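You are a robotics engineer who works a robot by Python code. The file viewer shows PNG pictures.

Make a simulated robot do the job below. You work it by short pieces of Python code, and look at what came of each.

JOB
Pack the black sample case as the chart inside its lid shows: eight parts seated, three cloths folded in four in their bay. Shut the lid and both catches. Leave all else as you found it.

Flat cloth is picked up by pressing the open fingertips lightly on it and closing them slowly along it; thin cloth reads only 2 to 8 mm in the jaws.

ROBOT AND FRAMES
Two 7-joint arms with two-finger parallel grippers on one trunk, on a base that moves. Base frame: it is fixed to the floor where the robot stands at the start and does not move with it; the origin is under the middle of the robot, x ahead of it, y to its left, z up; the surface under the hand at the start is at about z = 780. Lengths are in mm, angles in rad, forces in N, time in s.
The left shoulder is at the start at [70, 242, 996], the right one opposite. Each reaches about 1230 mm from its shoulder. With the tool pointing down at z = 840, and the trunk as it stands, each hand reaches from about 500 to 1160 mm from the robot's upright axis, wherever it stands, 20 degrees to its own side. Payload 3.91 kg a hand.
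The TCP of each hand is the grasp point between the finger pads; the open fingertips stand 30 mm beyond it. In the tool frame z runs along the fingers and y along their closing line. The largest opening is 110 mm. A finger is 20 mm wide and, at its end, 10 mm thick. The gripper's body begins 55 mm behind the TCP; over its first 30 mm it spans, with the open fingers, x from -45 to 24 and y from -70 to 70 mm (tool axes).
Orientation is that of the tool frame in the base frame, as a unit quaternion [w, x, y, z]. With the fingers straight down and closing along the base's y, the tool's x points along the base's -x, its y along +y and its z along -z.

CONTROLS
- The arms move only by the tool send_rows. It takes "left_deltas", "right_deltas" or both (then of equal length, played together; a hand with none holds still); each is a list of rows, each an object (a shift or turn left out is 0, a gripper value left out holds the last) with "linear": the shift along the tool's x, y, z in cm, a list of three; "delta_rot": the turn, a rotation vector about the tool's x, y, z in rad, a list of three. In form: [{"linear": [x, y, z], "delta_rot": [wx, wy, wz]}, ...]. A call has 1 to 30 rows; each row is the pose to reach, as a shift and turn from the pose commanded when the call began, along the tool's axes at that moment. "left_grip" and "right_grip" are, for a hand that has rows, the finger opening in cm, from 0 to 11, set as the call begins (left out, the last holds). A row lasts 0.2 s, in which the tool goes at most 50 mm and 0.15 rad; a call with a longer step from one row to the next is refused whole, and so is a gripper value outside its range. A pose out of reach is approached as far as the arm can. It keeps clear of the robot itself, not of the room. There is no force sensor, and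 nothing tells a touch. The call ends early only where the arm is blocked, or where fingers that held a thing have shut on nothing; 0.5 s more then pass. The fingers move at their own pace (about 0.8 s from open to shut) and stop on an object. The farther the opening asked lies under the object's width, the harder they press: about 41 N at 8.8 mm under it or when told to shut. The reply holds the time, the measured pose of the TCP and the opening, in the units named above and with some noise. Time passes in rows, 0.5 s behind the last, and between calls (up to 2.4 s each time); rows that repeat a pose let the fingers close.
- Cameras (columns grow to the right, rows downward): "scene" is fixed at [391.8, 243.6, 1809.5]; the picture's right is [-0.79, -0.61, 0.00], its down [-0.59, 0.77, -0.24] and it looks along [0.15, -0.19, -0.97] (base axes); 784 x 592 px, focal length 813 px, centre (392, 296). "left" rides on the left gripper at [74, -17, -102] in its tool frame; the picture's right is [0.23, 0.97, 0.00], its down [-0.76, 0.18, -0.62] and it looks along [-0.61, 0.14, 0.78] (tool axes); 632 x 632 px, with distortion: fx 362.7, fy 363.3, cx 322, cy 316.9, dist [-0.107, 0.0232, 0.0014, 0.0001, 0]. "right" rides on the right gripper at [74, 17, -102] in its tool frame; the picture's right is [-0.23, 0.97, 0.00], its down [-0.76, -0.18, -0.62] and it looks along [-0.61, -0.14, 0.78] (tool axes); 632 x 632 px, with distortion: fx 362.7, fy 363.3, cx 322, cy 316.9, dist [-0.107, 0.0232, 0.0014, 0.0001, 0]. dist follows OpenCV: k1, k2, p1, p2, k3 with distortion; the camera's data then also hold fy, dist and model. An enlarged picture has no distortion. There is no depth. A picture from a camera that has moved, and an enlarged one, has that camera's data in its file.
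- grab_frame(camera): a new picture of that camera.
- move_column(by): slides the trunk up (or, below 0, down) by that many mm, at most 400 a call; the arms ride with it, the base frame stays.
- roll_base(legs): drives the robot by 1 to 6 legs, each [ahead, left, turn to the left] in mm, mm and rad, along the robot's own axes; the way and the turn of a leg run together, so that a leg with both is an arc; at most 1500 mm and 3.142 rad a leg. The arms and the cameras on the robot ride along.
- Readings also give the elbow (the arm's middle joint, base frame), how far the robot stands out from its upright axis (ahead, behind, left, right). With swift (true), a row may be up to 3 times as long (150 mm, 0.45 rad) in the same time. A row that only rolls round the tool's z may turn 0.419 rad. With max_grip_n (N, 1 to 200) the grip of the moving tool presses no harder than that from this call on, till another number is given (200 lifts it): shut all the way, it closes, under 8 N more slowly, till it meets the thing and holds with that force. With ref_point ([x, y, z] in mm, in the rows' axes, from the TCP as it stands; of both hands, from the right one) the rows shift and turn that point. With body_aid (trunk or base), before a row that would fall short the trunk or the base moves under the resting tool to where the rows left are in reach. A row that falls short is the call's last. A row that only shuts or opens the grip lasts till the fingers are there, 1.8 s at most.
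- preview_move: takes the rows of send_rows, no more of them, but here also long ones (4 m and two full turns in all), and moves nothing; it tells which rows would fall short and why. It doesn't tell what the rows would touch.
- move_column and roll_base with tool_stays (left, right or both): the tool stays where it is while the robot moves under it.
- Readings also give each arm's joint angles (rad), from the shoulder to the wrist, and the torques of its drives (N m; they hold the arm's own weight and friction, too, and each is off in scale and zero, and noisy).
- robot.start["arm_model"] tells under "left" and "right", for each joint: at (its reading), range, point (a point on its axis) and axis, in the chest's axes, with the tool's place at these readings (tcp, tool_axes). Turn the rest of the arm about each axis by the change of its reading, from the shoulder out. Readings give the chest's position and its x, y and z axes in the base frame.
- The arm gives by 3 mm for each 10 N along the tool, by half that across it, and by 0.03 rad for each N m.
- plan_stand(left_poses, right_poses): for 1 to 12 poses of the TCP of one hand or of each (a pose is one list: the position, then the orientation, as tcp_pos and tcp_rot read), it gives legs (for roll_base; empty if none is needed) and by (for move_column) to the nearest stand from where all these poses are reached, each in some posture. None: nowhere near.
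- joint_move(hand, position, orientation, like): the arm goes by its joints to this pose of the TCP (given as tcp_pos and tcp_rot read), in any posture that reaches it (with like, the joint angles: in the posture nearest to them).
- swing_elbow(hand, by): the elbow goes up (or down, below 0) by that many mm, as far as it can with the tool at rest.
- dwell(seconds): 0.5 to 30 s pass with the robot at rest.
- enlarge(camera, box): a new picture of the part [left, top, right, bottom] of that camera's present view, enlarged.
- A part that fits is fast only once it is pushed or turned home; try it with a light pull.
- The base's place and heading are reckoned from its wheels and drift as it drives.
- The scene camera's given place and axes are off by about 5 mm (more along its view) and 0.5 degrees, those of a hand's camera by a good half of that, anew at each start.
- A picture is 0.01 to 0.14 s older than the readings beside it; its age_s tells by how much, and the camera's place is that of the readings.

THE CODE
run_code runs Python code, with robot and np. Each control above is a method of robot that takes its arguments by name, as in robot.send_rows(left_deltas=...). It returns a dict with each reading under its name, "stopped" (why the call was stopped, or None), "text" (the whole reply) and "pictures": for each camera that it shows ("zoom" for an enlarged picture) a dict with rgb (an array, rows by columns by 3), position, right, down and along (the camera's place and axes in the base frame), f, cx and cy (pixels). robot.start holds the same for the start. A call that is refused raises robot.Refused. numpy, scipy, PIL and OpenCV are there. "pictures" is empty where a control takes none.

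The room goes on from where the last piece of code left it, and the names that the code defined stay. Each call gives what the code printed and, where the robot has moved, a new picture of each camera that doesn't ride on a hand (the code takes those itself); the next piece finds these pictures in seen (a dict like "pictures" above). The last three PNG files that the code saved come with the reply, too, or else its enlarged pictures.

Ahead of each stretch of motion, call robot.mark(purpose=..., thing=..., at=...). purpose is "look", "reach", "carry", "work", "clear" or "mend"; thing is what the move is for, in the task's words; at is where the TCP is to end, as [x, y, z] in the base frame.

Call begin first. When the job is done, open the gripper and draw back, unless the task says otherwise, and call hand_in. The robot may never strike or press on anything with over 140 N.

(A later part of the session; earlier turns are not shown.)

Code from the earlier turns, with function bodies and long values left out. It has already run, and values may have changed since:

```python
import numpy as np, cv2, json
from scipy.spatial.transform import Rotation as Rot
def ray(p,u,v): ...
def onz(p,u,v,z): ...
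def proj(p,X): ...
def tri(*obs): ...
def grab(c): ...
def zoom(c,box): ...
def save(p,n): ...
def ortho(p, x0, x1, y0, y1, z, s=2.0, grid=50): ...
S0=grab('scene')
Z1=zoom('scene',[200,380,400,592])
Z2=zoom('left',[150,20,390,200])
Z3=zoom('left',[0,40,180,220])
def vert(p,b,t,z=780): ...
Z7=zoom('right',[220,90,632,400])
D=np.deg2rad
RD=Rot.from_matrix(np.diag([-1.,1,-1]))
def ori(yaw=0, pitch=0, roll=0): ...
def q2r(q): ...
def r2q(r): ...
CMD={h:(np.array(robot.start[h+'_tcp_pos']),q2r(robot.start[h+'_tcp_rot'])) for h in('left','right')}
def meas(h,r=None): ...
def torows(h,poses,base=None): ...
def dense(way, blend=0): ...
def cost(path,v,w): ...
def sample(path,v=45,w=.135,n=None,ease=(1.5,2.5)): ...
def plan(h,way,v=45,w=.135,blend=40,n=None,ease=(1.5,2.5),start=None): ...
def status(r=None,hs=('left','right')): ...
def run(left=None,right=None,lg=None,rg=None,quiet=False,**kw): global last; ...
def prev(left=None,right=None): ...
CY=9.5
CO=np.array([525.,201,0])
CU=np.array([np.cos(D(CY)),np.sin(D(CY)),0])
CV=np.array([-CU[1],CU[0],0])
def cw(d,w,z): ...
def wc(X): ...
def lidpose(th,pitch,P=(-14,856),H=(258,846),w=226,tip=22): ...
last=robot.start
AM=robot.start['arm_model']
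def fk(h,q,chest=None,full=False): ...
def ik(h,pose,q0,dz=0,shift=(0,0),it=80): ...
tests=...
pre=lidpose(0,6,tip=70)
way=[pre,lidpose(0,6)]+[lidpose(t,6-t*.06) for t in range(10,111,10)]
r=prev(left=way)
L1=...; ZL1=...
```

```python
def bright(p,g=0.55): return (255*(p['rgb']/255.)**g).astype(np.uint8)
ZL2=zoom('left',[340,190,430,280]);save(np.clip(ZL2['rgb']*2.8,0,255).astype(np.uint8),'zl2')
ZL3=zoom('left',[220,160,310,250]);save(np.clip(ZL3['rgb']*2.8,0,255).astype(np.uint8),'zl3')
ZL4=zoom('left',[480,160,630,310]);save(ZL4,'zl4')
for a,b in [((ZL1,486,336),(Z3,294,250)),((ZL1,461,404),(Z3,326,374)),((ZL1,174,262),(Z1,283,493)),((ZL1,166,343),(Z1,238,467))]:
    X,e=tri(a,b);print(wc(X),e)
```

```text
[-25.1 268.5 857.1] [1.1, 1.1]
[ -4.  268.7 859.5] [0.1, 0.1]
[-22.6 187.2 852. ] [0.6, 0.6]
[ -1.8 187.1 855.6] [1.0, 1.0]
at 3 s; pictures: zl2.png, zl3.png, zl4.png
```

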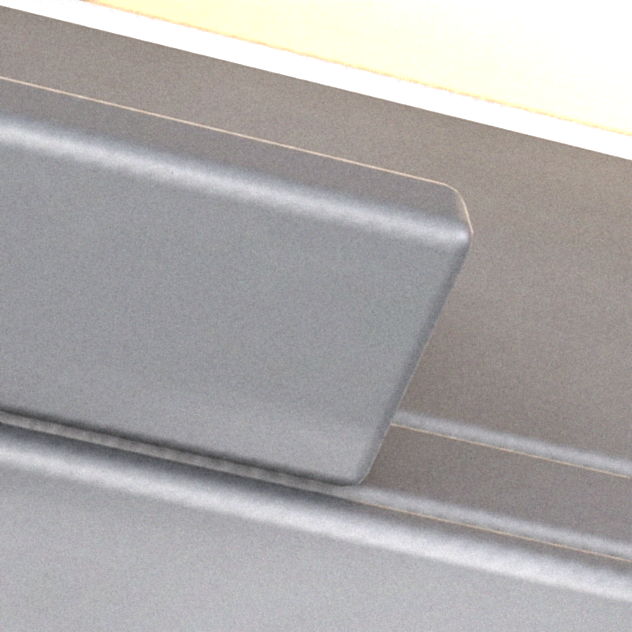

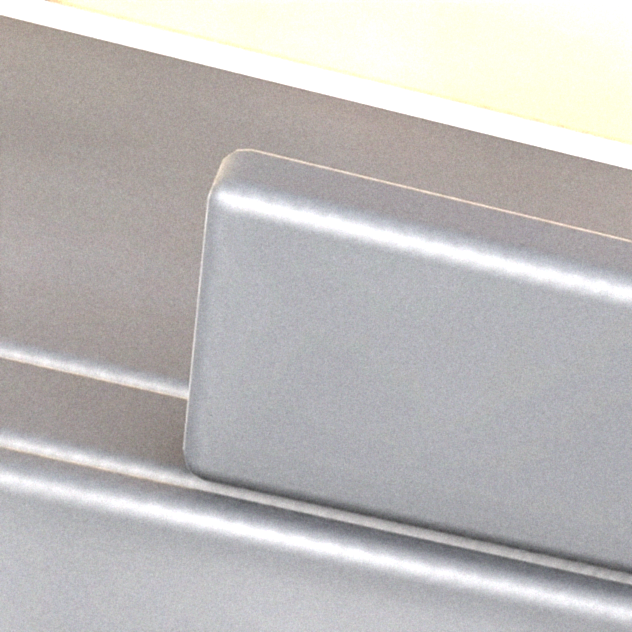

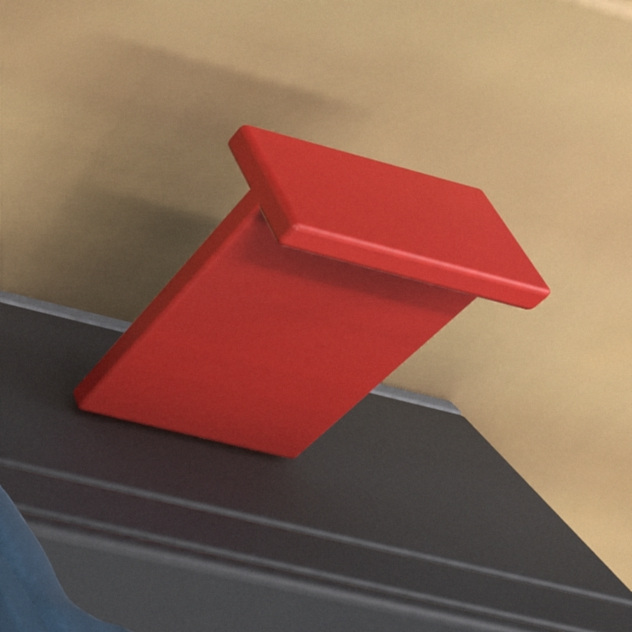

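```python
def ond(p,u,v,d):
    o,r=ray(p,u,v);return wc(o+r*(d-(o-CO)@CU)/(r@CU))
def onw(p,u,v,w):
    o,r=ray(p,u,v);return wc(o+r*(w-(o-CO)@CV)/(r@CV))
print('tab top',wc(onz(ZL3,210,192,858)),wc(onz(ZL2,470,240,858)),wc(onz(ZL3,188,470,858)),wc(onz(ZL2,365,484,858)))
print('tab front',ond(ZL3,215,195,-26),ond(ZL3,238,150,-26),ond(ZL2,468,238,-26),ond(ZL2,452,186,-26))
print('wall',[ond(ZL2,600,v,-1.5) for v in (147,478,563,595)])
for n,a,b in [('hinge r',(ZL4,82,409),(Z2,189,397)),('hinge l',(ZL4,296,458),(Z2,343,408)),('hook r',(ZL4,284,246),(Z2,154,224)),('hook l',(ZL4,531,308),(Z2,334,238)),('top r',(ZL4,296,225),(Z2,154,208)),('top l',(ZL4,549,291),(Z2,335,223)),('lip r',(ZL4,244,125),(Z2,177,184)),('lip l',(ZL4,484,189),(Z2,343,199)),('bot',(ZL4,456,404),(Z2,545,402))]:
    X,e=tri(a,b);print(n,wc(X),e)
print('lid FL',wc(tri((L1,629,316),(Z2,567,465))[0]))
```

```text
tab top [-25.  187.9 858. ] [-24.1 268.9 858. ] [ -2.5 188.1 858. ] [ -1.8 269.1 858. ]
tab front [-26.  188.6 860.3] [-26.  189.  852.7] [-26.  267.4 861.5] [-26.  267.3 854. ]
wall [array([ -1.5, 303.6, 786.4]), array([ -1.5, 291.2, 849.2]), array([ -1.5, 288.7, 861.8]), array([ -1.5, 287.8, 866.2])]
hinge r [ -3.8 347.  828.4] [0.1, 0.1]
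hinge l [ -3.3 390.8 827.7] [0.3, 0.3]
hook r [-44.8 347.7 844.8] [0.2, 0.2]
hook l [-44.6 390.9 843.8] [0.4, 0.4]
top r [-47.8 347.9 843.9] [0.3, 0.3]
top l [-47.6 391.2 843.8] [0.4, 0.4]
lip r [-52.1 347.9 819.3] [0.1, 0.1]
lip l [-52.  390.9 820. ] [0.1, 0.1]
bot [ -0.8 453.4 785.2] [0.1, 0.1]
lid FL [  5.3 454.5 846.1]
at 3 s; pictures: none, as the robot has not moved
```

```python
def lidpose(th,pitch,P=(-16,854),H=(259,846.5),w=228.5,tip=22):
    rd,rz=P[0]-H[0],P[1]-H[1];c,s=np.cos(D(th)),np.sin(D(th))
    X=cw(H[0]+rd*c+rz*s,w,H[1]-rd*s+rz*c);r=ori(CY,pitch)
    return X-r.apply([0,0,tip]),r
g=lidpose(0,6)
robot.mark(purpose='reach',thing='lid of the sample case',at=g[0].tolist())
run(left=plan('left',[g],v=25),lg=100)
run(left=[g],lg=0,max_grip_n=16)
L2=grab('left');save(L2,'l2')
if 74<last['left_grip_width']<86:
    arc=[lidpose(t,6-t*.08) for t in np.arange(2,91,2)]
    robot.mark(purpose='work',thing='lid of the sample case',at=arc[-1][0].tolist())
    run(left=plan('left',arc,v=26,blend=0,ease=(3,3)))
    L3=grab('left');save(L3,'l3');R3=grab('right');save(R3,'r3')
```

```text
left [468.1 422.  877.5] err [-1.1 -1.3  1.6] rerr 0.006 grip 100.0 q [-0.87  1.57  1.08  2.47  1.63 -1.64  1.06] elb [108.0, 783.0, 1004.0]
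left [468.2 422.9 877.1] err [-1.  -0.4  1.2] rerr 0.003 grip 80.0 q [-0.87  1.57  1.08  2.47  1.63 -1.64  1.06] elb [107.0, 783.0, 1004.0]
left [ 749.3  468.5 1145.4] err [-1.3 -1.9  1.9] rerr 0.006 grip 80.0 q [-0.73  2.16  1.05  1.57  2.02 -1.79  0.68] elb [302.0, 675.0, 1226.0]
at 10 s; pictures: scene, l2.png, l3.png, r3.png
```

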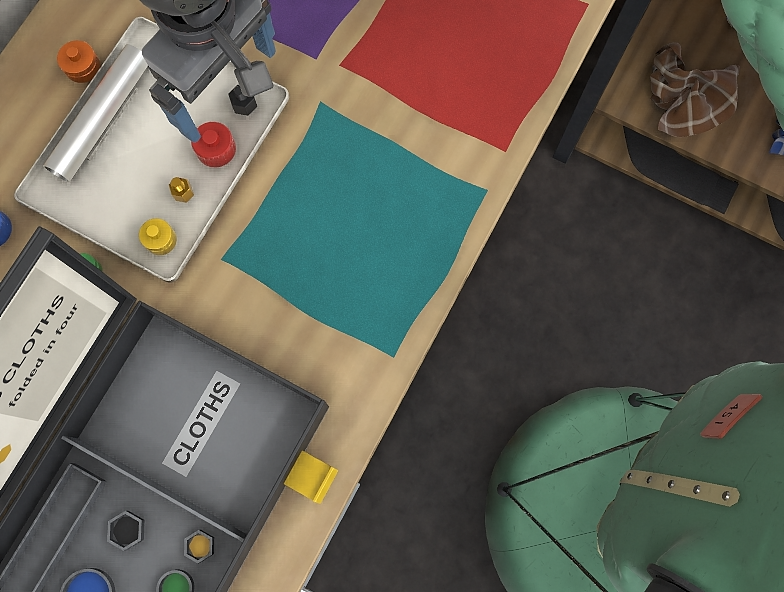

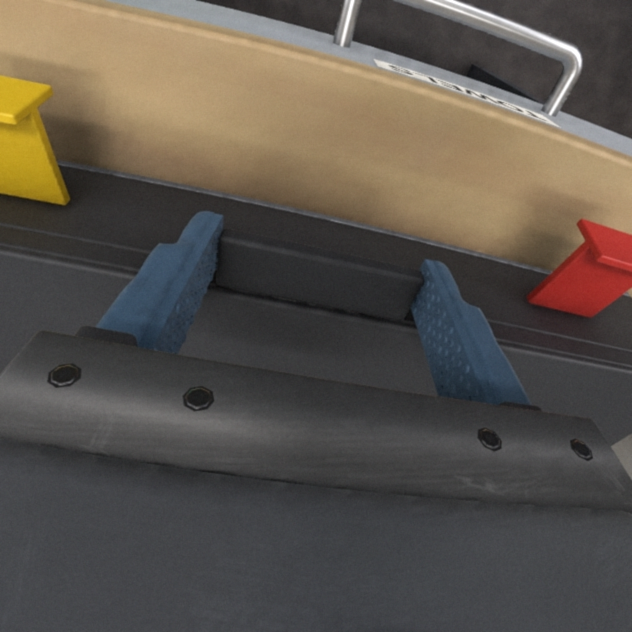

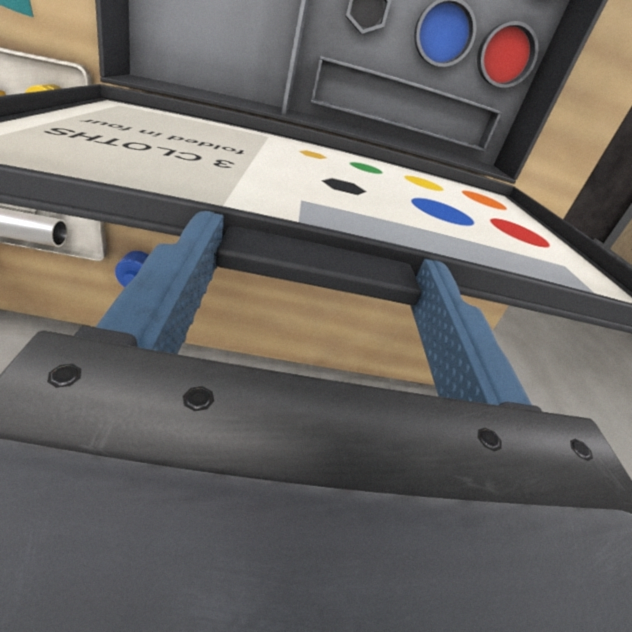

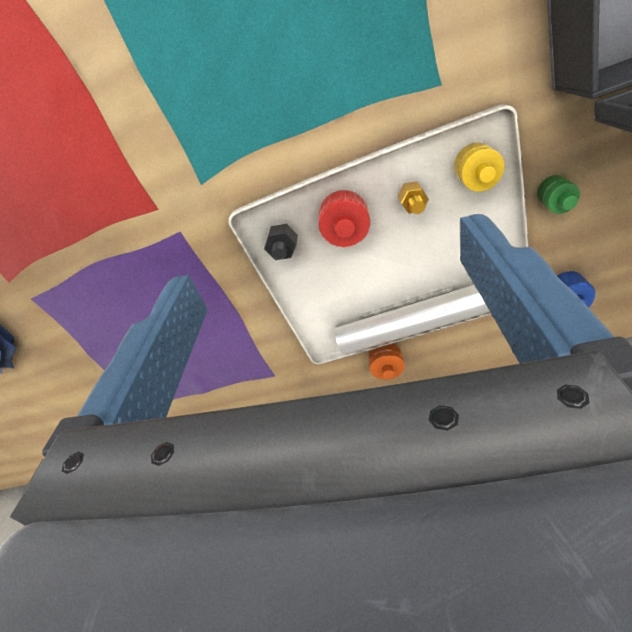

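```python
status()
print(last['left_joint torques'])
save(zoom('right',[520,30,632,142]),'z1')
save(zoom('left',[260,0,600,300]),'z2')
save(zoom('scene',[0,280,340,592]),'z3')
```

```text
left [ 749.3  468.5 1145.4] err [-1.3 -1.9  1.9] rerr 0.006 grip 80.0 q [-0.73  2.16  1.05  1.57  2.02 -1.79  0.68] elb [302.0, 675.0, 1226.0]
right [ 775.3   22.1 1065.9] err [-0.2  0.5  0. ] rerr 0.003 grip 110.0 q [ 1.97  0.41 -1.61  1.57  1.93 -1.69  1.18] elb [542.0, -423.0, 1191.0]
[37.58, 18.7, 16.54, -9.13, -1.08, -0.63, 0.36]
at 10 s; pictures: z1.png, z2.png, z3.png
```

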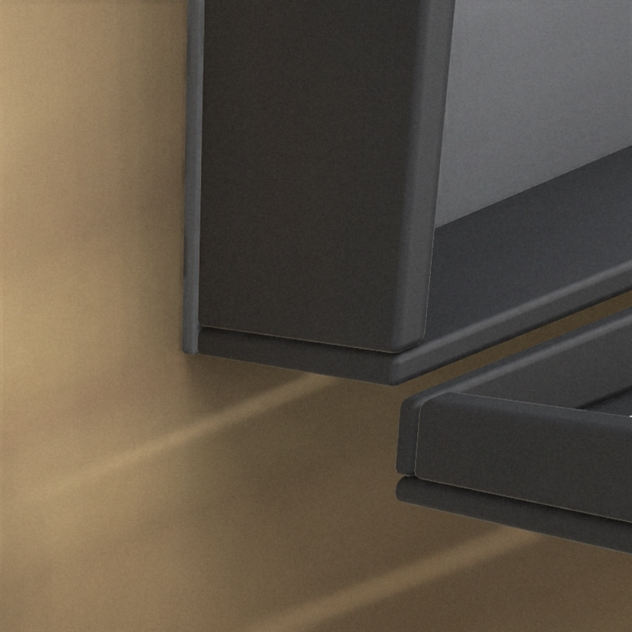

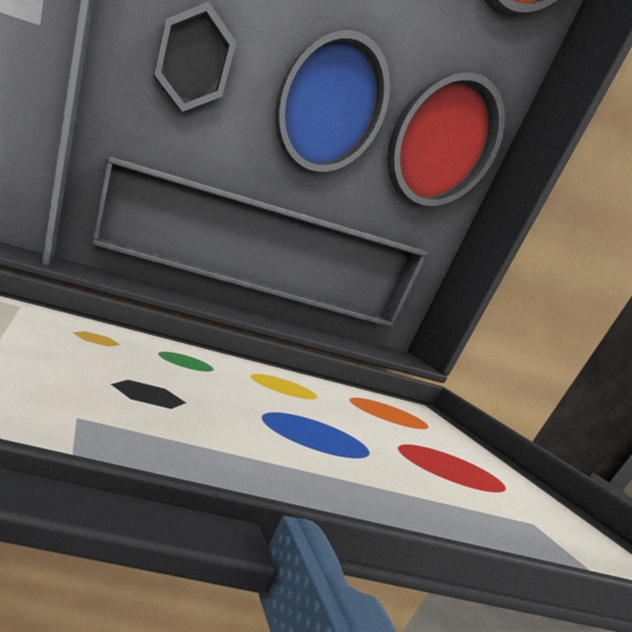

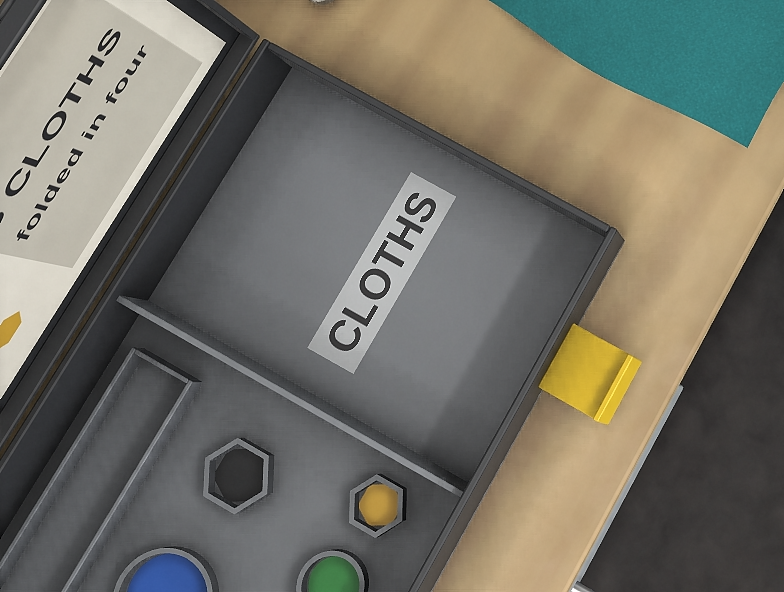

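```python
arc=[lidpose(t,6-t*.08) for t in np.arange(92,99.1,1)]
robot.mark(purpose='work',thing='lid of the sample case',at=arc[-1][0].tolist())
run(left=plan('left',arc,v=14,blend=0,ease=(1,2)))
print(last['left_joint torques'])
L4=grab('left');save(L4,'l4')
robot.mark(purpose='clear',thing='lid of the sample case',at=arc[-1][0].tolist())
run(left=[CMD['left']],lg=100)
L5=grab('left');save(L5,'l5')
```

```text
left [ 792.6  475.5 1141.1] err [-0.6 -2.1  2.2] rerr 0.007 grip 80.0 q [-0.74  2.24  0.98  1.45  2.05 -1.75  0.6 ] elb [327.0, 649.0, 1246.0]
[41.96, 15.5, 15.4, -9.82, -1.18, -0.44, 0.47]
left [ 791.5  476.1 1141.3] err [-1.7 -1.5  2.4] rerr 0.005 grip 100.0 q [-0.74  2.23  0.98  1.46  2.04 -1.75  0.61] elb [326.0, 650.0, 1246.0]
at 12 s; pictures: scene, l4.png, l5.png
```

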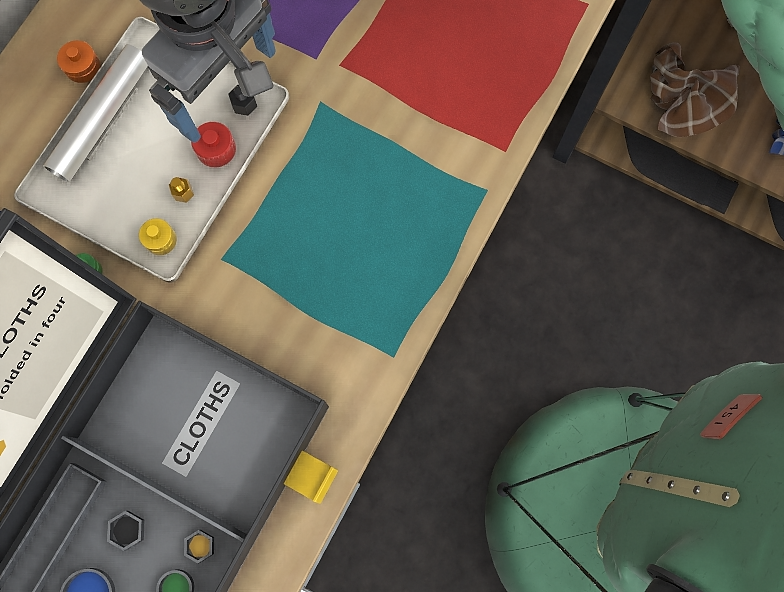

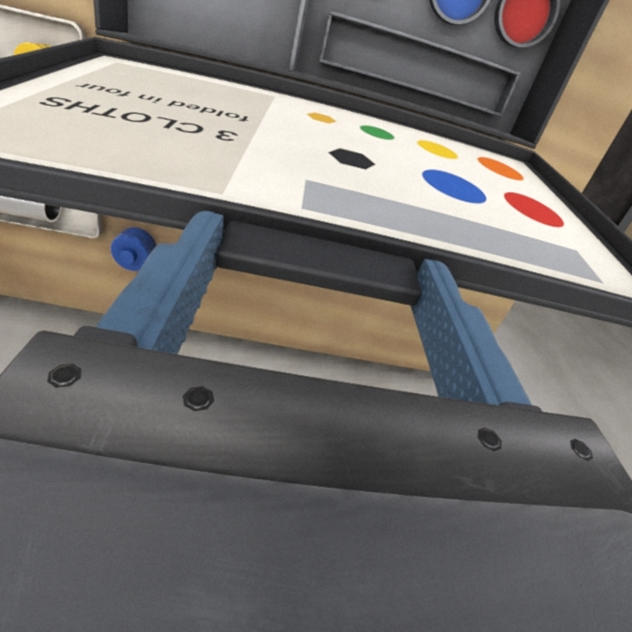

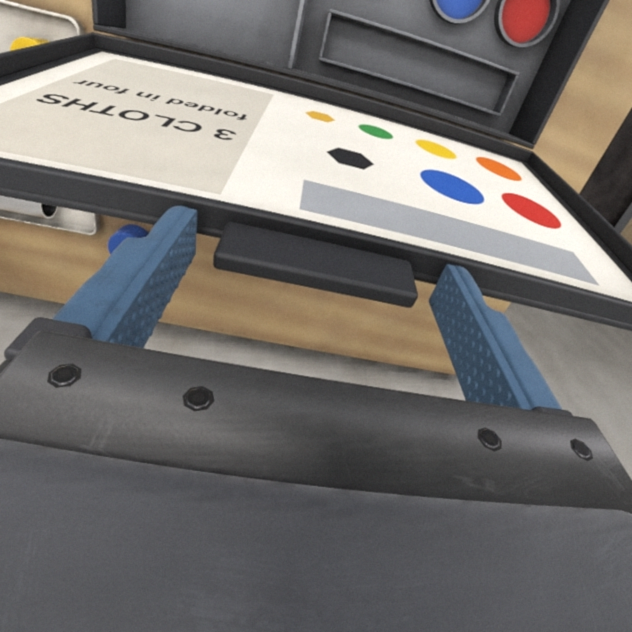

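```python
S1=grab('scene')
def orthoc(p,d0,d1,w0,w1,z,s=2.0,grid=50):
    H=int((d1-d0)*s);W=int((w1-w0)*s)
    ds=d1-(np.arange(H)+.5)/s; ws=w1-(np.arange(W)+.5)/s
    G=np.stack(np.meshgrid(ds,ws,indexing='ij'),-1).reshape(-1,2)
    X=CO+G[:,:1]*CU+G[:,1:]*CV+[0,0,z]
    uv=proj(p,X);rel=X-p['position']; dep=rel@p['along']
    uv[(dep<=0)|(np.hypot(rel@p['right'],rel@p['down'])>1.6*dep)]=-10
    uv=uv.reshape(H,W,2).astype(np.float32)
    im=cv2.remap(p['rgb'],uv[...,0],uv[...,1],cv2.INTER_CUBIC)
    if grid:
        ov=im.copy()
        for x in np.arange(np.ceil(d0/grid)*grid,d1,grid): cv2.line(ov,(0,int((d1-x)*s)),(W,int((d1-x)*s)),(255,255,255),1)
        for y in np.arange(np.ceil(w0/grid)*grid,w1,grid): cv2.line(ov,(int((w1-y)*s),0),(int((w1-y)*s),H),(255,255,255),1)
        im=cv2.addWeighted(ov,.3,im,.7,0)
        for x in np.arange(np.ceil(d0/grid)*grid,d1,grid): cv2.putText(im,str(int(x)),(2,int((d1-x)*s)-2),0,.4,(255,255,0),1)
        for y in np.arange(np.ceil(w0/grid)*grid,w1,grid): cv2.putText(im,str(int(y)),(int((w1-y)*s)+2,12),0,.4,(255,255,0),1)
    return im
save(orthoc(S1,-20,280,-10,470,803,2),'o1');save(orthoc(L3,-20,280,-10,470,803,2),'o2')
print('blue',tri((L4,130,256),(L3,127,277)),tri((L4,130,256),(Z7,533,397)))
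print('blk socket',tri((S1,126,530),(L3,367,11)))
PA={'yellow':(829,164),'brass':(846,99),'red':(848,27),'black':(865,-48),'tube':(1020,85),'orange':(1088,43),'green':(876,250),'blue':(1020,300)}
poses=[[*v,845]+r2q(ori(CY)) for k,v in PA.items() if k in('black','orange','blue','green')]+[[*cw(d,w,850)]+r2q(ori(CY)) for d,w in((45,235),(45,410),(130,410),(205,330))]
r=robot.plan_stand(right_poses=[[float(x) for x in p] for p in poses]);print(r['text'])
r=robot.plan_stand(left_poses=[[float(x) for x in p] for p in poses]);print(r['text'])
```

```text
blue (array([1026.5,  286.8,  810.2]), [4.3, 4.3]) (array([1012.5,  297.2,  822.4]), [3.9, 3.9])
blk socket (array([624.3, 467.5, 790.9]), [1.8, 1.8])
legs: [[150.0, 150.0, 0.0], [0.0, 0.0, 0.262]]
by: 0.0
legs: [[150.0, -75.0, 0.0]]
by: 0.0
at 12 s; pictures: scene, o1.png, o2.png
```

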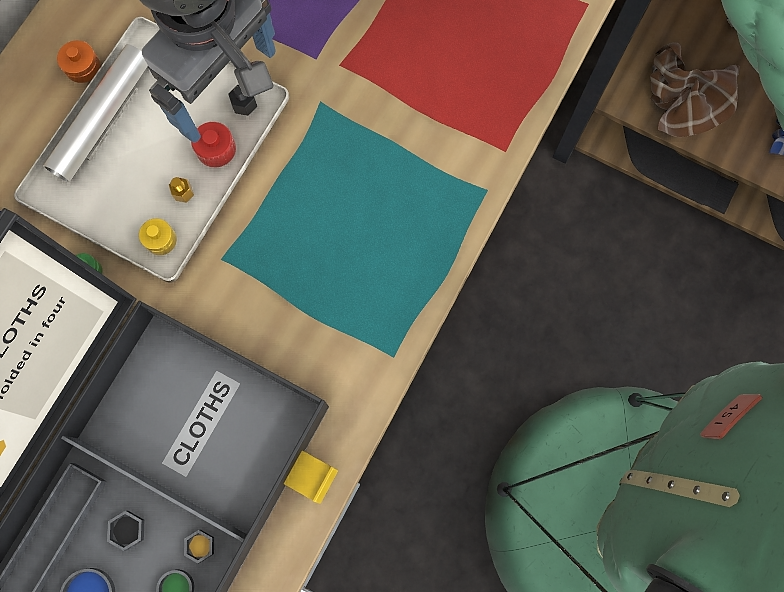

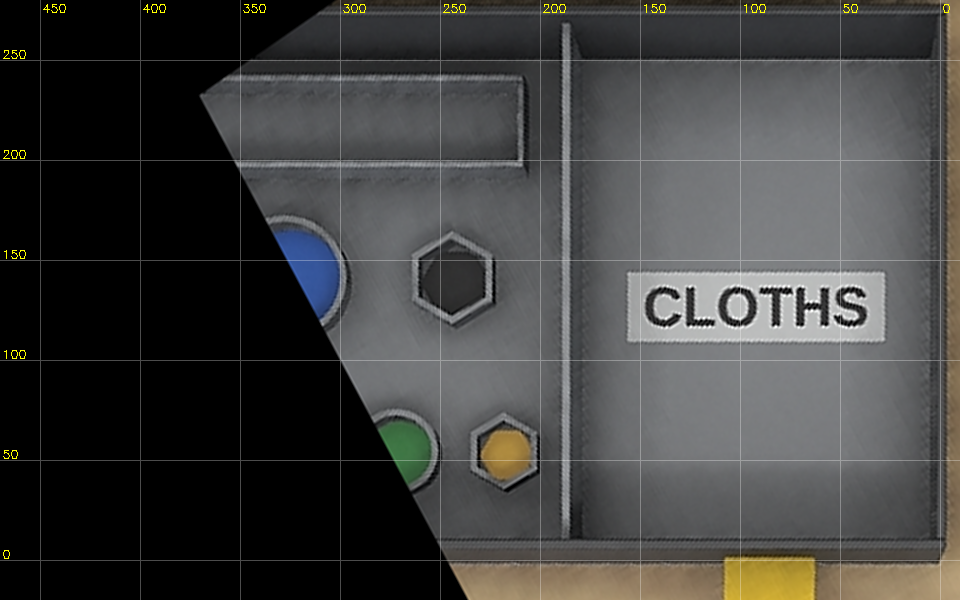

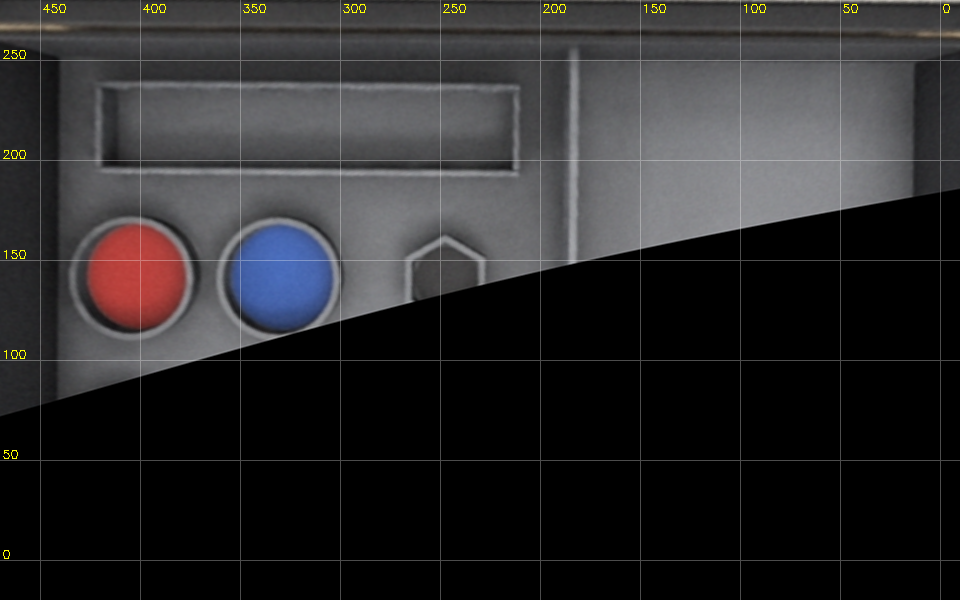

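```python
for z in(100,200,300,400): print(z,[np.hypot(*onz(S1,u,v,z)[:2]).round(0) for u,v in((486,510),(505,440),(560,398),(620,387))],onz(S1,486,510,z).round(0))
for z in(900,1100,1200): print('trunk',z,onz(S1,598,545,z).round(0))
print(last['robot x, y, heading'],last['chest position'],last['stands out'])
def ik2(h,pose,q0,stand=None,dz=0,it=100,mid=True):
    m=AM[h];rg=np.array(m['range']);q=np.clip(np.array(q0,float),rg[:,0],rg[:,1])
    if stand is None: ch=(np.array(last['chest position'])+[0,0,dz],np.array(last['chest axes']).T)
    else:
        Rz=Rot.from_euler('z',D(stand[2])).as_matrix();ch=(np.array([stand[0],stand[1],995+dz])+Rz@[7,2,0],Rz)
    for k in range(it):
        P,T,pts,axs=fk(h,q,ch,True)
        e=np.r_[(pose[0]-P)/300,(pose[1]*Rot.from_matrix(T).inv()).as_rotvec()]
        if np.linalg.norm(e)<1e-3:break
        J=np.r_[np.cross(axs,P-pts).T/300,axs.T];w=np.ones(7)
        for _ in range(3):
            dq=w*((J*w).T@np.linalg.solve((J*w)@(J*w).T+.003*np.eye(6),e))
            bad=((q>=rg[:,1]-1e-3)&(dq>0))|((q<=rg[:,0]+1e-3)&(dq<0))
            if not bad.any():break
            w[bad]=0
        dq*=min(1,.25/max(abs(dq).max(),1e-9));q=np.clip(q+dq,rg[:,0],rg[:,1])
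    return q,np.linalg.norm(e),pts
T={k:(np.array([*v,845.]),ori(CY)) for k,v in PA.items() if k in('black','orange','blue','green')}
T.update({n:(cw(d,w,z),ori(CY)) for n,d,w,z in(('sbrass',54,219,850),('sor',54,400,850),('sorU',54,400,920),('sred',141,403,850),('sredU',141,403,930))})
for st in((150,150,15),(100,250,15),(100,250,20),(90,320,15),(80,380,9.5),(80,320,22)):
    print(st)
    for n,ps in T.items():
        q,e,pts=ik2('right',ps,last['right_joint angles'],st)
        print('  ',n.ljust(7),round(e,3),q.round(2),pts[3].round(0))
```

```text
100 [np.float64(269.0), np.float64(281.0), np.float64(277.0), np.float64(280.0)] [230. 141. 100.]
200 [np.float64(281.0), np.float64(288.0), np.float64(274.0), np.float64(265.0)] [239. 147. 200.]
300 [np.float64(292.0), np.float64(295.0), np.float64(274.0), np.float64(254.0)] [248. 153. 300.]
400 [np.float64(303.0), np.float64(304.0), np.float64(276.0), np.float64(246.0)] [258. 159. 400.]
trunk 900 [189. 145. 900.]
trunk 1100 [ 234.  167. 1100.]
trunk 1200 [ 256.  178. 1200.]
[-0.1, 1.6, 0.001] [9.8, 2.8, 994.9] [850.0, 270.0, 750.0, 500.0]
(150, 150, 15)
   black   0.0 [ 1.81  1.21 -1.77  2.09  1.66 -1.55  0.97] [ 623. -486. 1041.]
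   orange  0.0 [ 1.73  0.83 -1.75  1.49  1.69 -1.52  0.74] [ 753. -328. 1054.]
   green   0.0 [ 1.77  0.65 -1.76  1.87  1.71 -1.47  1.3 ] [ 787. -240. 1082.]
   blue    0.0 [ 1.73  0.48 -1.75  1.45  1.72 -1.49  1.05] [ 811. -154. 1068.]
   sbrass  0.0 [ 1.86  0.18 -1.72  2.15  1.77 -1.34  2.02] [ 795.    8. 1149.]
   sor     0.0 [ 1.85 -0.14 -1.71  1.78  1.82 -1.35  1.97] [ 744.  172. 1142.]
   sorU    0.0 [ 1.93 -0.13 -1.64  1.76  1.91 -1.4   1.94] [ 734.  162. 1183.]
   sred    0.001 [ 1.82 -0.1  -1.72  1.65  1.81 -1.38  1.81] [ 758.  155. 1124.]
   sredU   0.0 [ 1.9  -0.09 -1.65  1.63  1.9  -1.45  1.78] [ 747.  146. 1169.]
(100, 250, 15)
   black   0.001 [ 1.81  1.31 -1.77  1.96  1.64 -1.58  0.74] [ 529. -419. 1028.]
   orange  0.0 [ 1.73  0.89 -1.76  1.35  1.68 -1.54  0.55] [ 687. -256. 1047.]
   green   0.001 [ 1.77  0.81 -1.76  1.86  1.69 -1.49  1.13] [ 705. -220. 1069.]
   blue    0.0 [ 1.72  0.61 -1.75  1.43  1.71 -1.51  0.9 ] [ 747. -119. 1061.]
   sbrass  0.0 [ 1.85  0.41 -1.74  2.28  1.74 -1.37  1.92] [ 752.  -19. 1134.]
   sor     0.0 [ 1.85  0.07 -1.72  1.97  1.79 -1.35  1.95] [ 734.  168. 1142.]
   sorU    0.001 [ 1.92  0.08 -1.65  1.94  1.89 -1.4   1.92] [ 724.  157. 1182.]
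   sred    0.0 [ 1.82  0.1  -1.73  1.82  1.78 -1.38  1.78] [ 743.  150. 1125.]
   sredU   0.0 [ 1.9   0.11 -1.66  1.8   1.88 -1.45  1.75] [ 732.  142. 1168.]
(100, 250, 20)
   black   0.0 [ 1.83  1.44 -1.78  2.    1.62 -1.61  0.74] [ 530. -419. 1014.]
   orange  0.0 [ 1.75  1.02 -1.77  1.41  1.67 -1.55  0.57] [ 693. -264. 1044.]
   green   0.0 [ 1.78  0.93 -1.77  1.91  1.68 -1.51  1.15] [ 716. -223. 1064.]
   blue    0.0 [ 1.74  0.73 -1.76  1.5   1.7  -1.51  0.93] [ 759. -127. 1060.]
   sbrass  0.0 [ 1.86  0.5  -1.75  2.32  1.74 -1.38  1.96] [ 771.  -10. 1130.]
   sor     0.0 [ 1.85  0.15 -1.73  2.01  1.78 -1.35  1.99] [ 754.  178. 1141.]
   sorU    0.0 [ 1.92  0.17 -1.67  1.99  1.88 -1.4   1.96] [ 743.  166. 1181.]
   sred    0.0 [ 1.82  0.2  -1.74  1.88  1.78 -1.39  1.82] [ 763.  157. 1124.]
   sredU   0.0 [ 1.9   0.2  -1.68  1.85  1.88 -1.45  1.79] [ 752.  148. 1167.]
(90, 320, 15)
   black   0.0 [ 1.81  1.39 -1.77  1.91  1.62 -1.6   0.61] [ 483. -372. 1019.]
   orange  0.0 [ 1.73  0.95 -1.76  1.31  1.67 -1.55  0.45] [ 658. -214. 1044.]
   green   0.0 [ 1.77  0.92 -1.77  1.88  1.68 -1.51  1.04] [ 664. -203. 1061.]
   blue    0.0 [ 1.73  0.71 -1.75  1.46  1.7  -1.51  0.83] [ 720. -100. 1058.]
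   sbrass  0.0 [ 1.85  0.57 -1.74  2.38  1.73 -1.39  1.87] [ 730.  -30. 1123.]
   sor     0.0 [ 1.85  0.19 -1.73  2.1   1.77 -1.35  1.96] [ 738.  169. 1142.]
   sorU    0.0 [ 1.93  0.21 -1.65  2.08  1.88 -1.4   1.92] [ 726.  158. 1183.]
   sred    0.0 [ 1.82  0.23 -1.74  1.96  1.77 -1.39  1.78] [ 745.  151. 1125.]
   sredU   0.0 [ 1.9   0.24 -1.66  1.93  1.87 -1.45  1.75] [ 733.  142. 1168.]
(80, 380, 9.5)
   black   0.0 [ 1.79  1.3  -1.76  1.8   1.63 -1.58  0.49] [ 448. -325. 1027.]
   orange  0.0 [ 1.71  0.84 -1.75  1.18  1.68 -1.55  0.33] [ 631. -160. 1043.]
   green   0.0 [ 1.76  0.88 -1.75  1.83  1.68 -1.51  0.93] [ 616. -177. 1060.]
   blue    0.001 [ 1.71  0.65 -1.74  1.4   1.7  -1.52  0.74] [ 681.  -68. 1056.]
   sbrass  0.0 [ 1.84  0.61 -1.73  2.39  1.73 -1.41  1.76] [ 678.  -50. 1116.]
   sor     0.0 [ 1.85  0.22 -1.72  2.15  1.76 -1.35  1.9 ] [ 711.  156. 1141.]
   sorU    0.0 [ 1.92  0.23 -1.64  2.13  1.88 -1.4   1.86] [ 698.  145. 1181.]
   sred    0.0 [ 1.82  0.24 -1.73  2.    1.76 -1.39  1.72] [ 716.  143. 1124.]
   sredU   0.0 [ 1.9   0.25 -1.65  1.97  1.87 -1.45  1.69] [ 703.  135. 1167.]
(80, 320, 22)
   black   0.0 [ 1.85  1.56 -1.78  1.94  1.6  -1.64  0.6 ] [ 479. -365.  998.]
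   orange  0.0 [ 1.76  1.12 -1.78  1.36  1.66 -1.56  0.45] [ 660. -216. 1038.]
   green   0.001 [ 1.79  1.09 -1.78  1.93  1.67 -1.53  1.05] [ 667. -205. 1051.]
   blue    0.0 [ 1.75  0.87 -1.77  1.52  1.69 -1.52  0.85] [ 726. -105. 1055.]
   sbrass  0.0 [ 1.86  0.71 -1.76  2.43  1.72 -1.41  1.9 ] [ 745.  -26. 1114.]
   sor     0.0 [ 1.85  0.33 -1.75  2.15  1.76 -1.36  2.  ] [ 756.  178. 1137.]
   sorU    0.001 [ 1.93  0.34 -1.67  2.13  1.88 -1.41  1.96] [ 745.  166. 1177.]
   sred    0.0 [ 1.82  0.37 -1.76  2.01  1.76 -1.39  1.82] [ 762.  156. 1121.]
   sredU   0.0 [ 1.9   0.38 -1.69  1.99  1.87 -1.46  1.79] [ 751.  147. 1163.]
at 12 s; pictures: none, as the robot has not moved
```

```python
p,r=CMD['left']
park=(np.array([460.,530,1030]),ori(5))
way=[(p+[-20,-3,30],r),(np.array([640,500,1150.]),ori(8)),park]
prev(left=way)
robot.mark(purpose='clear',thing='lid of the sample case',at=park[0].tolist())
run(left=plan('left',way,blend=60))
L6=grab('left');save(L6,'l6');R6=grab('right')
save(orthoc(L6,-20,280,150,470,803,3),'o1')
ZL6=zoom('left',[120,100,480,400]);save(ZL6,'zl6')
```

```text
every row is in reach
left [ 458.3  528.6 1031.2] err [-1.7 -1.4  1.2] rerr 0.005 grip 100.0 q [-0.67  1.53  1.23  2.23  1.9  -2.02  0.79] elb [88.0, 784.0, 998.0]
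at 15 s; pictures: scene, l6.png, o1.png, zl6.png
```

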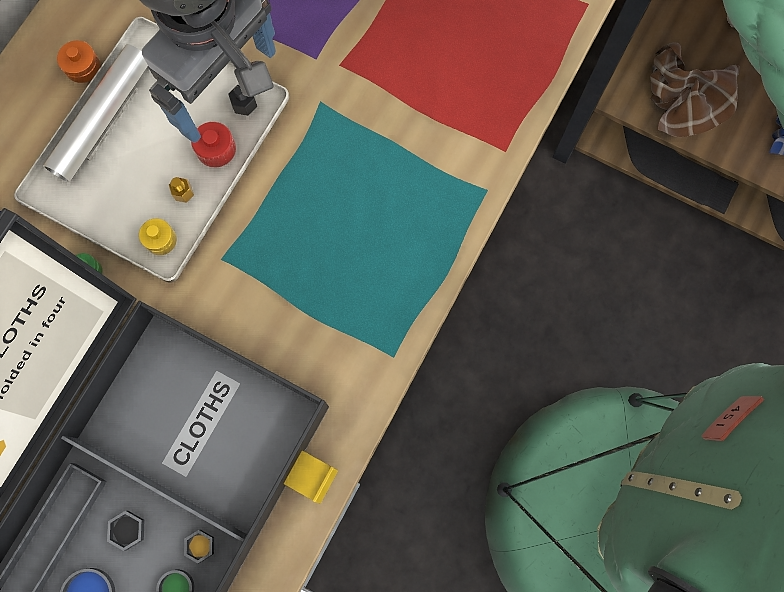

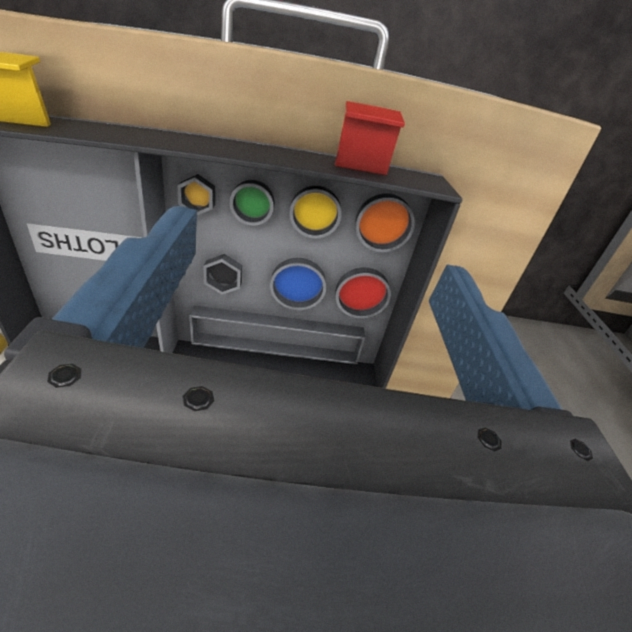

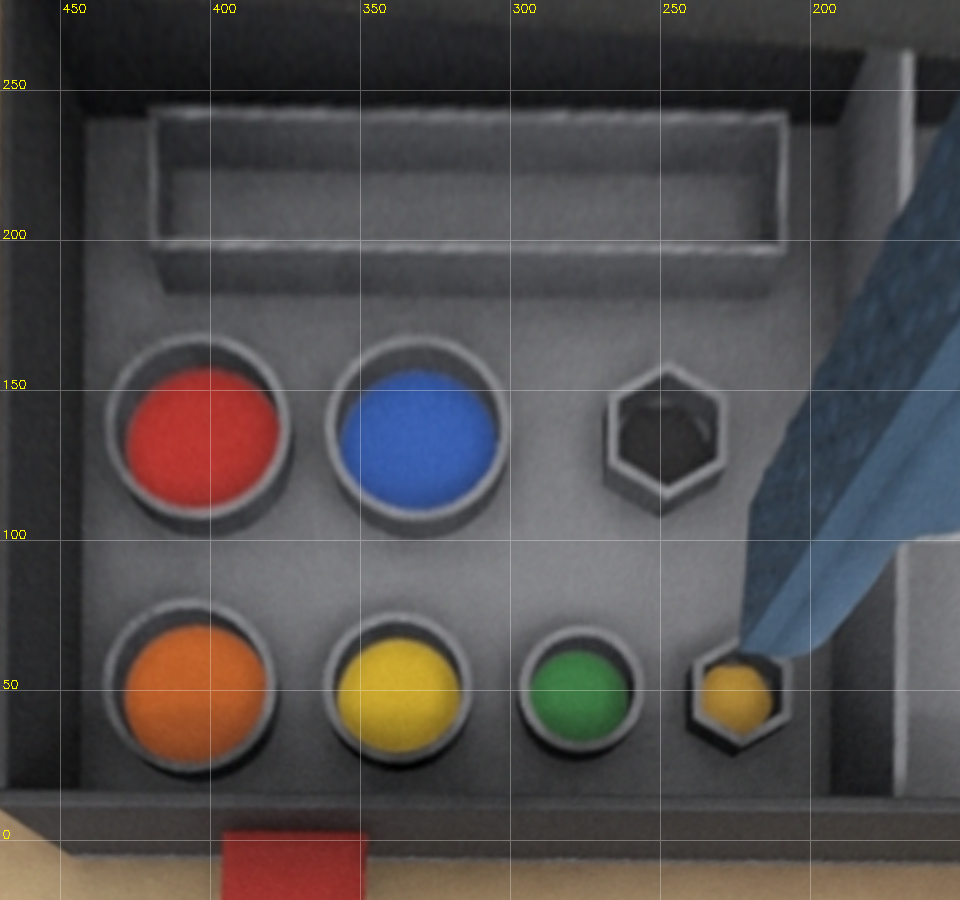

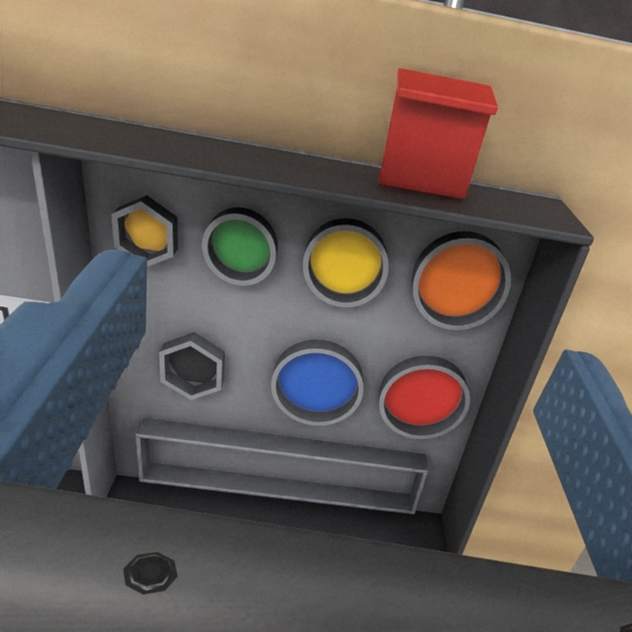

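```python
def zat(c,p,X,half):
    u,v=proj(p,X);H,W=p['rgb'].shape[:2]
    hx=half*W/H;u=np.clip(u,hx,W-hx);v=np.clip(v,half,H-half)
    return zoom(c,[int(round(u-hx)),int(round(v-half)),int(round(u+hx)),int(round(v+half))])
ZS={}
for n,X in {'yellow':(829,164,815),'brass':(846,99,815),'red':(848,27,815),'black':(865,-48,815),'orange':(1088,43,810),'green':(876,250,810)}.items():
    ZS[n]=(zat('right',R6,X,53),zat('scene',S1,X,50))
def lab(im,t): im=im.copy();cv2.putText(im,t,(5,25),0,.8,(255,255,255),2);return im
names=list(ZS)
save(np.vstack([np.hstack([ZS[n][0]['rgb'][116:516,116:516] for n in names[:3]]),np.hstack([ZS[n][0]['rgb'][116:516,116:516] for n in names[3:]])]),'pr')
save(np.vstack([np.hstack([ZS[n][1]['rgb'][96:496,192:592] for n in names[:3]]),np.hstack([ZS[n][1]['rgb'][96:496,192:592] for n in names[3:]])]),'ps')
ZLa=zoom('left',[165,160,345,340]);ZLb=zoom('left',[260,170,440,350])
save(np.hstack([ZLa['rgb'],ZLb['rgb']]),'zl')
```

```text
at 15 s; pictures: pr.png, ps.png, zl.png
```

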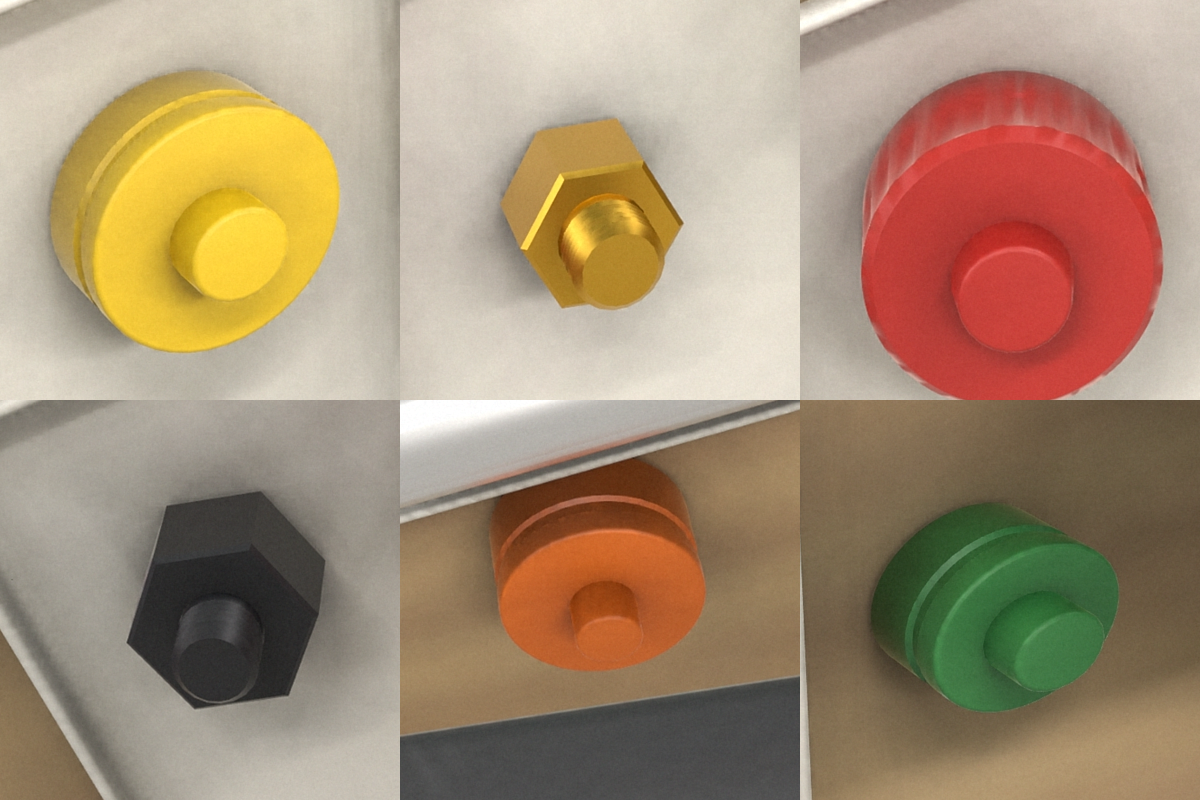

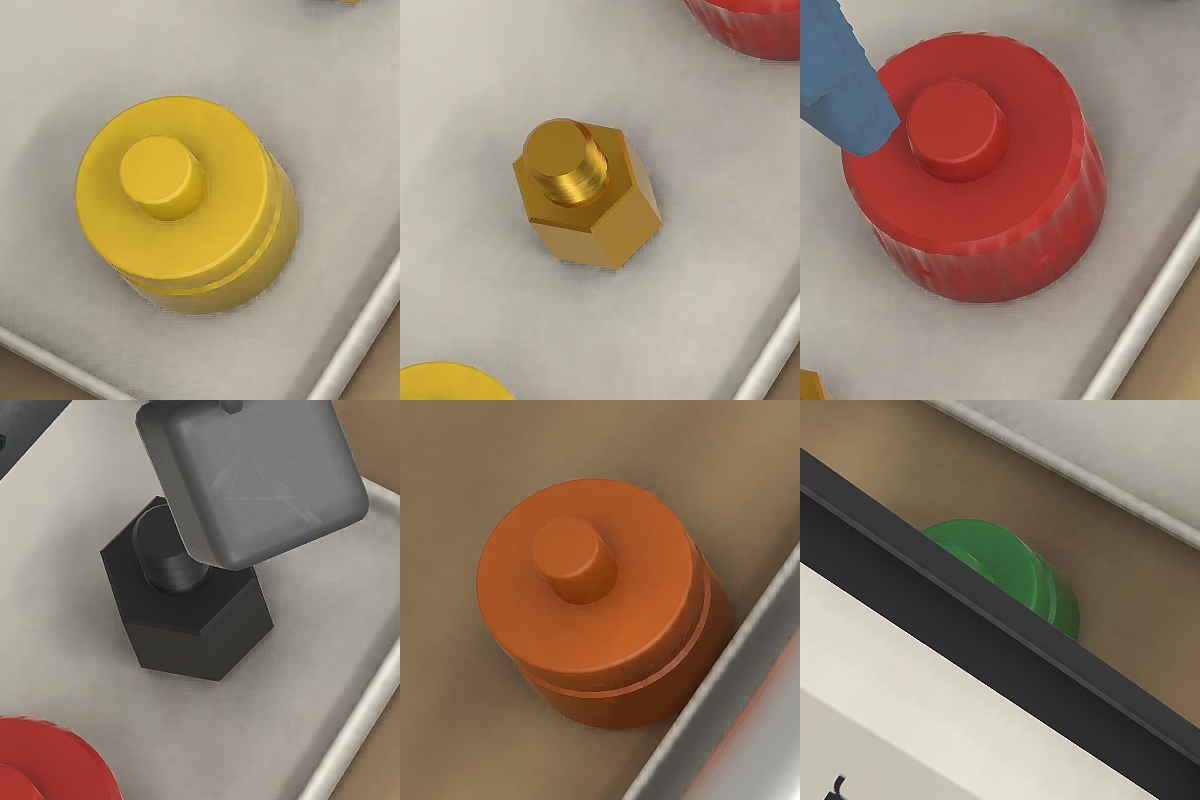

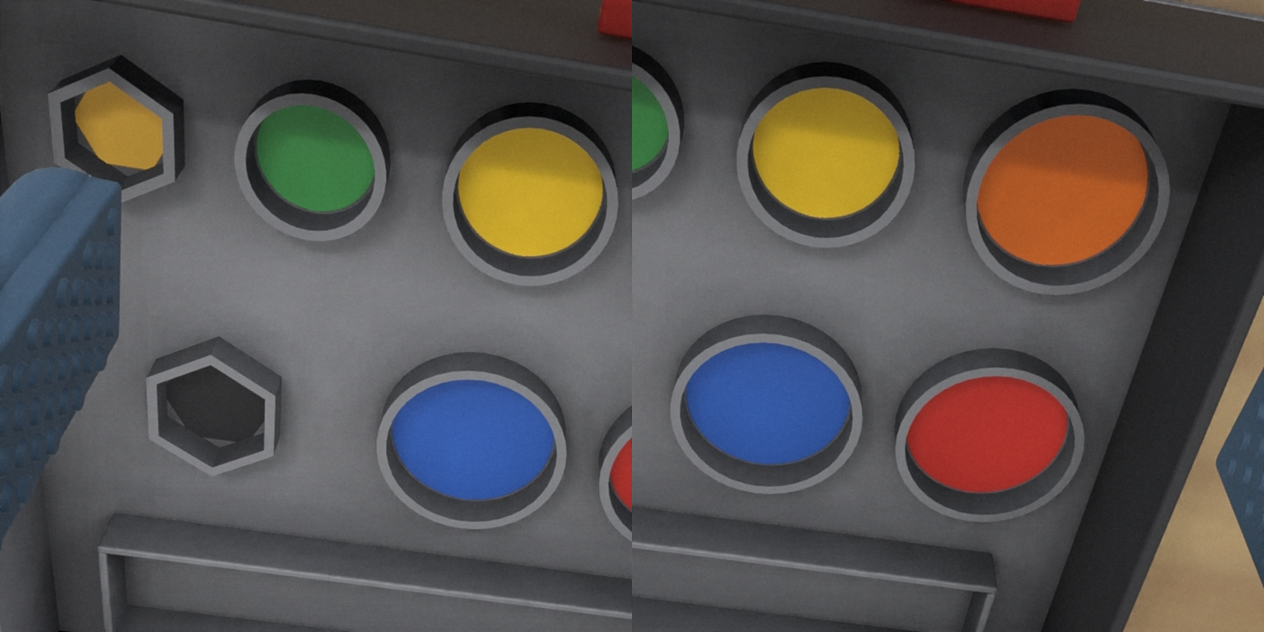

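```python
from scipy.optimize import least_squares
from scipy.ndimage import map_coordinates, gaussian_filter
def circ(c,r,n=90,a0=0,a1=360):
    t=D(np.linspace(a0,a1,n,endpoint=False));return np.c_[c[0]+r*np.cos(t),c[1]+r*np.sin(t),np.full(n,c[2])]
def hexa(c,af,ang,n=90):
    # ang: direction (deg) of a corner
    R=af/np.sqrt(3);V=circ(c,R,6,ang,ang+360);k=n//6;t=np.linspace(.15,.85,k)[:,None]
    return np.vstack([V[i]*(1-t)+V[(i+1)%6]*t for i in range(6)])
def edges(p,X,Xn,k=6,sign=0):
    if '_g' not in p: p['_g']=gaussian_filter(p['rgb'].astype(float),(1,1,0))
    uv=proj(p,X);tn=proj(p,Xn)-uv;tn/=np.linalg.norm(tn,axis=1)[:,None];nr=np.c_[-tn[:,1],tn[:,0]]
    s=np.arange(-k,k+.01,.25);P=uv[:,None]+nr[:,None]*s[None,:,None]
    I=np.stack([map_coordinates(p['_g'][...,c],[P[...,1],P[...,0]],order=1,mode='nearest') for c in range(3)],-1)
    G=np.gradient(I,axis=1)*4
    g=np.linalg.norm(G,axis=-1) if sign==0 else np.maximum(sign*G.sum(-1)/1.73,0)
    j=g.argmax(1);H,W=p['rgb'].shape[:2]
    ok=(j>0)&(j<len(s)-1)&(g.max(1)>1.5)&(uv[:,0]>2)&(uv[:,0]<W-2)&(uv[:,1]>2)&(uv[:,1]<H-2)
    return uv+nr*s[j][:,None],nr,ok
def tang(X):
    d=np.roll(X,-1,0)-X;e=X-np.roll(X,1,0)
    use=np.where((np.linalg.norm(d,axis=1)<=np.linalg.norm(e,axis=1)*1.01)[:,None],d,e);return X+use*.05
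def fit(model,x0,views,ks=(10,5,3),show=None):
    # model(x) -> list of curves (N,3) or (curve,sign)
    x=np.array(x0,float)
    def cur(x): return [c if isinstance(c,tuple) else (c,0) for c in model(x)]
    for k in ks:
        E=[[edges(p,c,tang(c),k,sg) for c,sg in cur(x)] for p in views]
        def res(x):
            C=cur(x);return np.concatenate([(((proj(p,c)-e)*nr).sum(1))[ok] for p,Ep in zip(views,E) for (c,_),(e,nr,ok) in zip(C,Ep)])
        s=least_squares(res,x,loss='cauchy',f_scale=max(k/5,.6));x=s.x
    if show is not None:
        for p in views:
            im=show.setdefault(id(p),p['rgb'].copy())
            for c,_ in cur(x):
                for u,v in proj(p,c): cv2.circle(im,(int(round(u)),int(round(v))),1,(255,0,255),-1)
    return x,round(float(np.median(abs(s.fun))),2)
SK={'brass':(53,223,27),'green':(50,276,35),'yellow':(51,337,43),'orange':(51,407,50),'black':(136,248,34),'blue':(137,331,55),'red':(137,404,55)}
sh={};SOCK={}
for n,(d,w,di) in SK.items():
    v=[ZLa] if n in('brass','green','black') else [ZLb]
    c=onz(L6,*proj(L6,cw(d,w,803)),800)
    if n in('brass','black'): x,e=fit(lambda x:[hexa((x[0],x[1],800),x[2],x[4]),hexa((x[0],x[1],800),x[3],x[4])],[c[0],c[1],di,di+6,CY],v,ks=(5,4,3),show=sh)
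    else: x,e=fit(lambda x:[circ((x[0],x[1],800),x[2]/2),circ((x[0],x[1],800),x[3]/2)],[c[0],c[1],di,di+6],v,ks=(5,4,3),show=sh)
    SOCK[n]=x;print(n,wc([x[0],x[1],800]),x[2:].round(1),e)
save(np.hstack(list(sh.values())),'fit')
print('ring h',vert(ZLa,(218,338),(215,357),785.5),vert(ZLa,(120,56),(107,67),785.5),vert(ZLa,(112,514),(99,547),785.5))
```

```text
brass [ 55.3 221.8 800. ] [27.  33.1  9.1] 0.23
green [ 52.1 275.9 800. ] [35.8 42.1] 0.23
yellow [ 52.6 338.  800. ] [43.9 50.1] 0.23
orange [ 53.2 408.1 800. ] [51.9 58.1] 0.21
black [139.2 247.1 800. ] [33.9 40.2  8.8] 0.23
blue [139.9 331.2 800. ] [55.9 62.2] 0.03
red [140.5 405.4 800. ] [55.8 62.2] 0.12
ring h (array([601. , 463.7, 785.5]), array([601.2, 465.1, 796.4])) (array([522.1, 424.6, 785.5]), array([521.8, 424.1, 796.5])) (array([683.4, 438.8, 785.5]), array([683.6, 439.5, 803.9]))
at 15 s; pictures: fit.png
```

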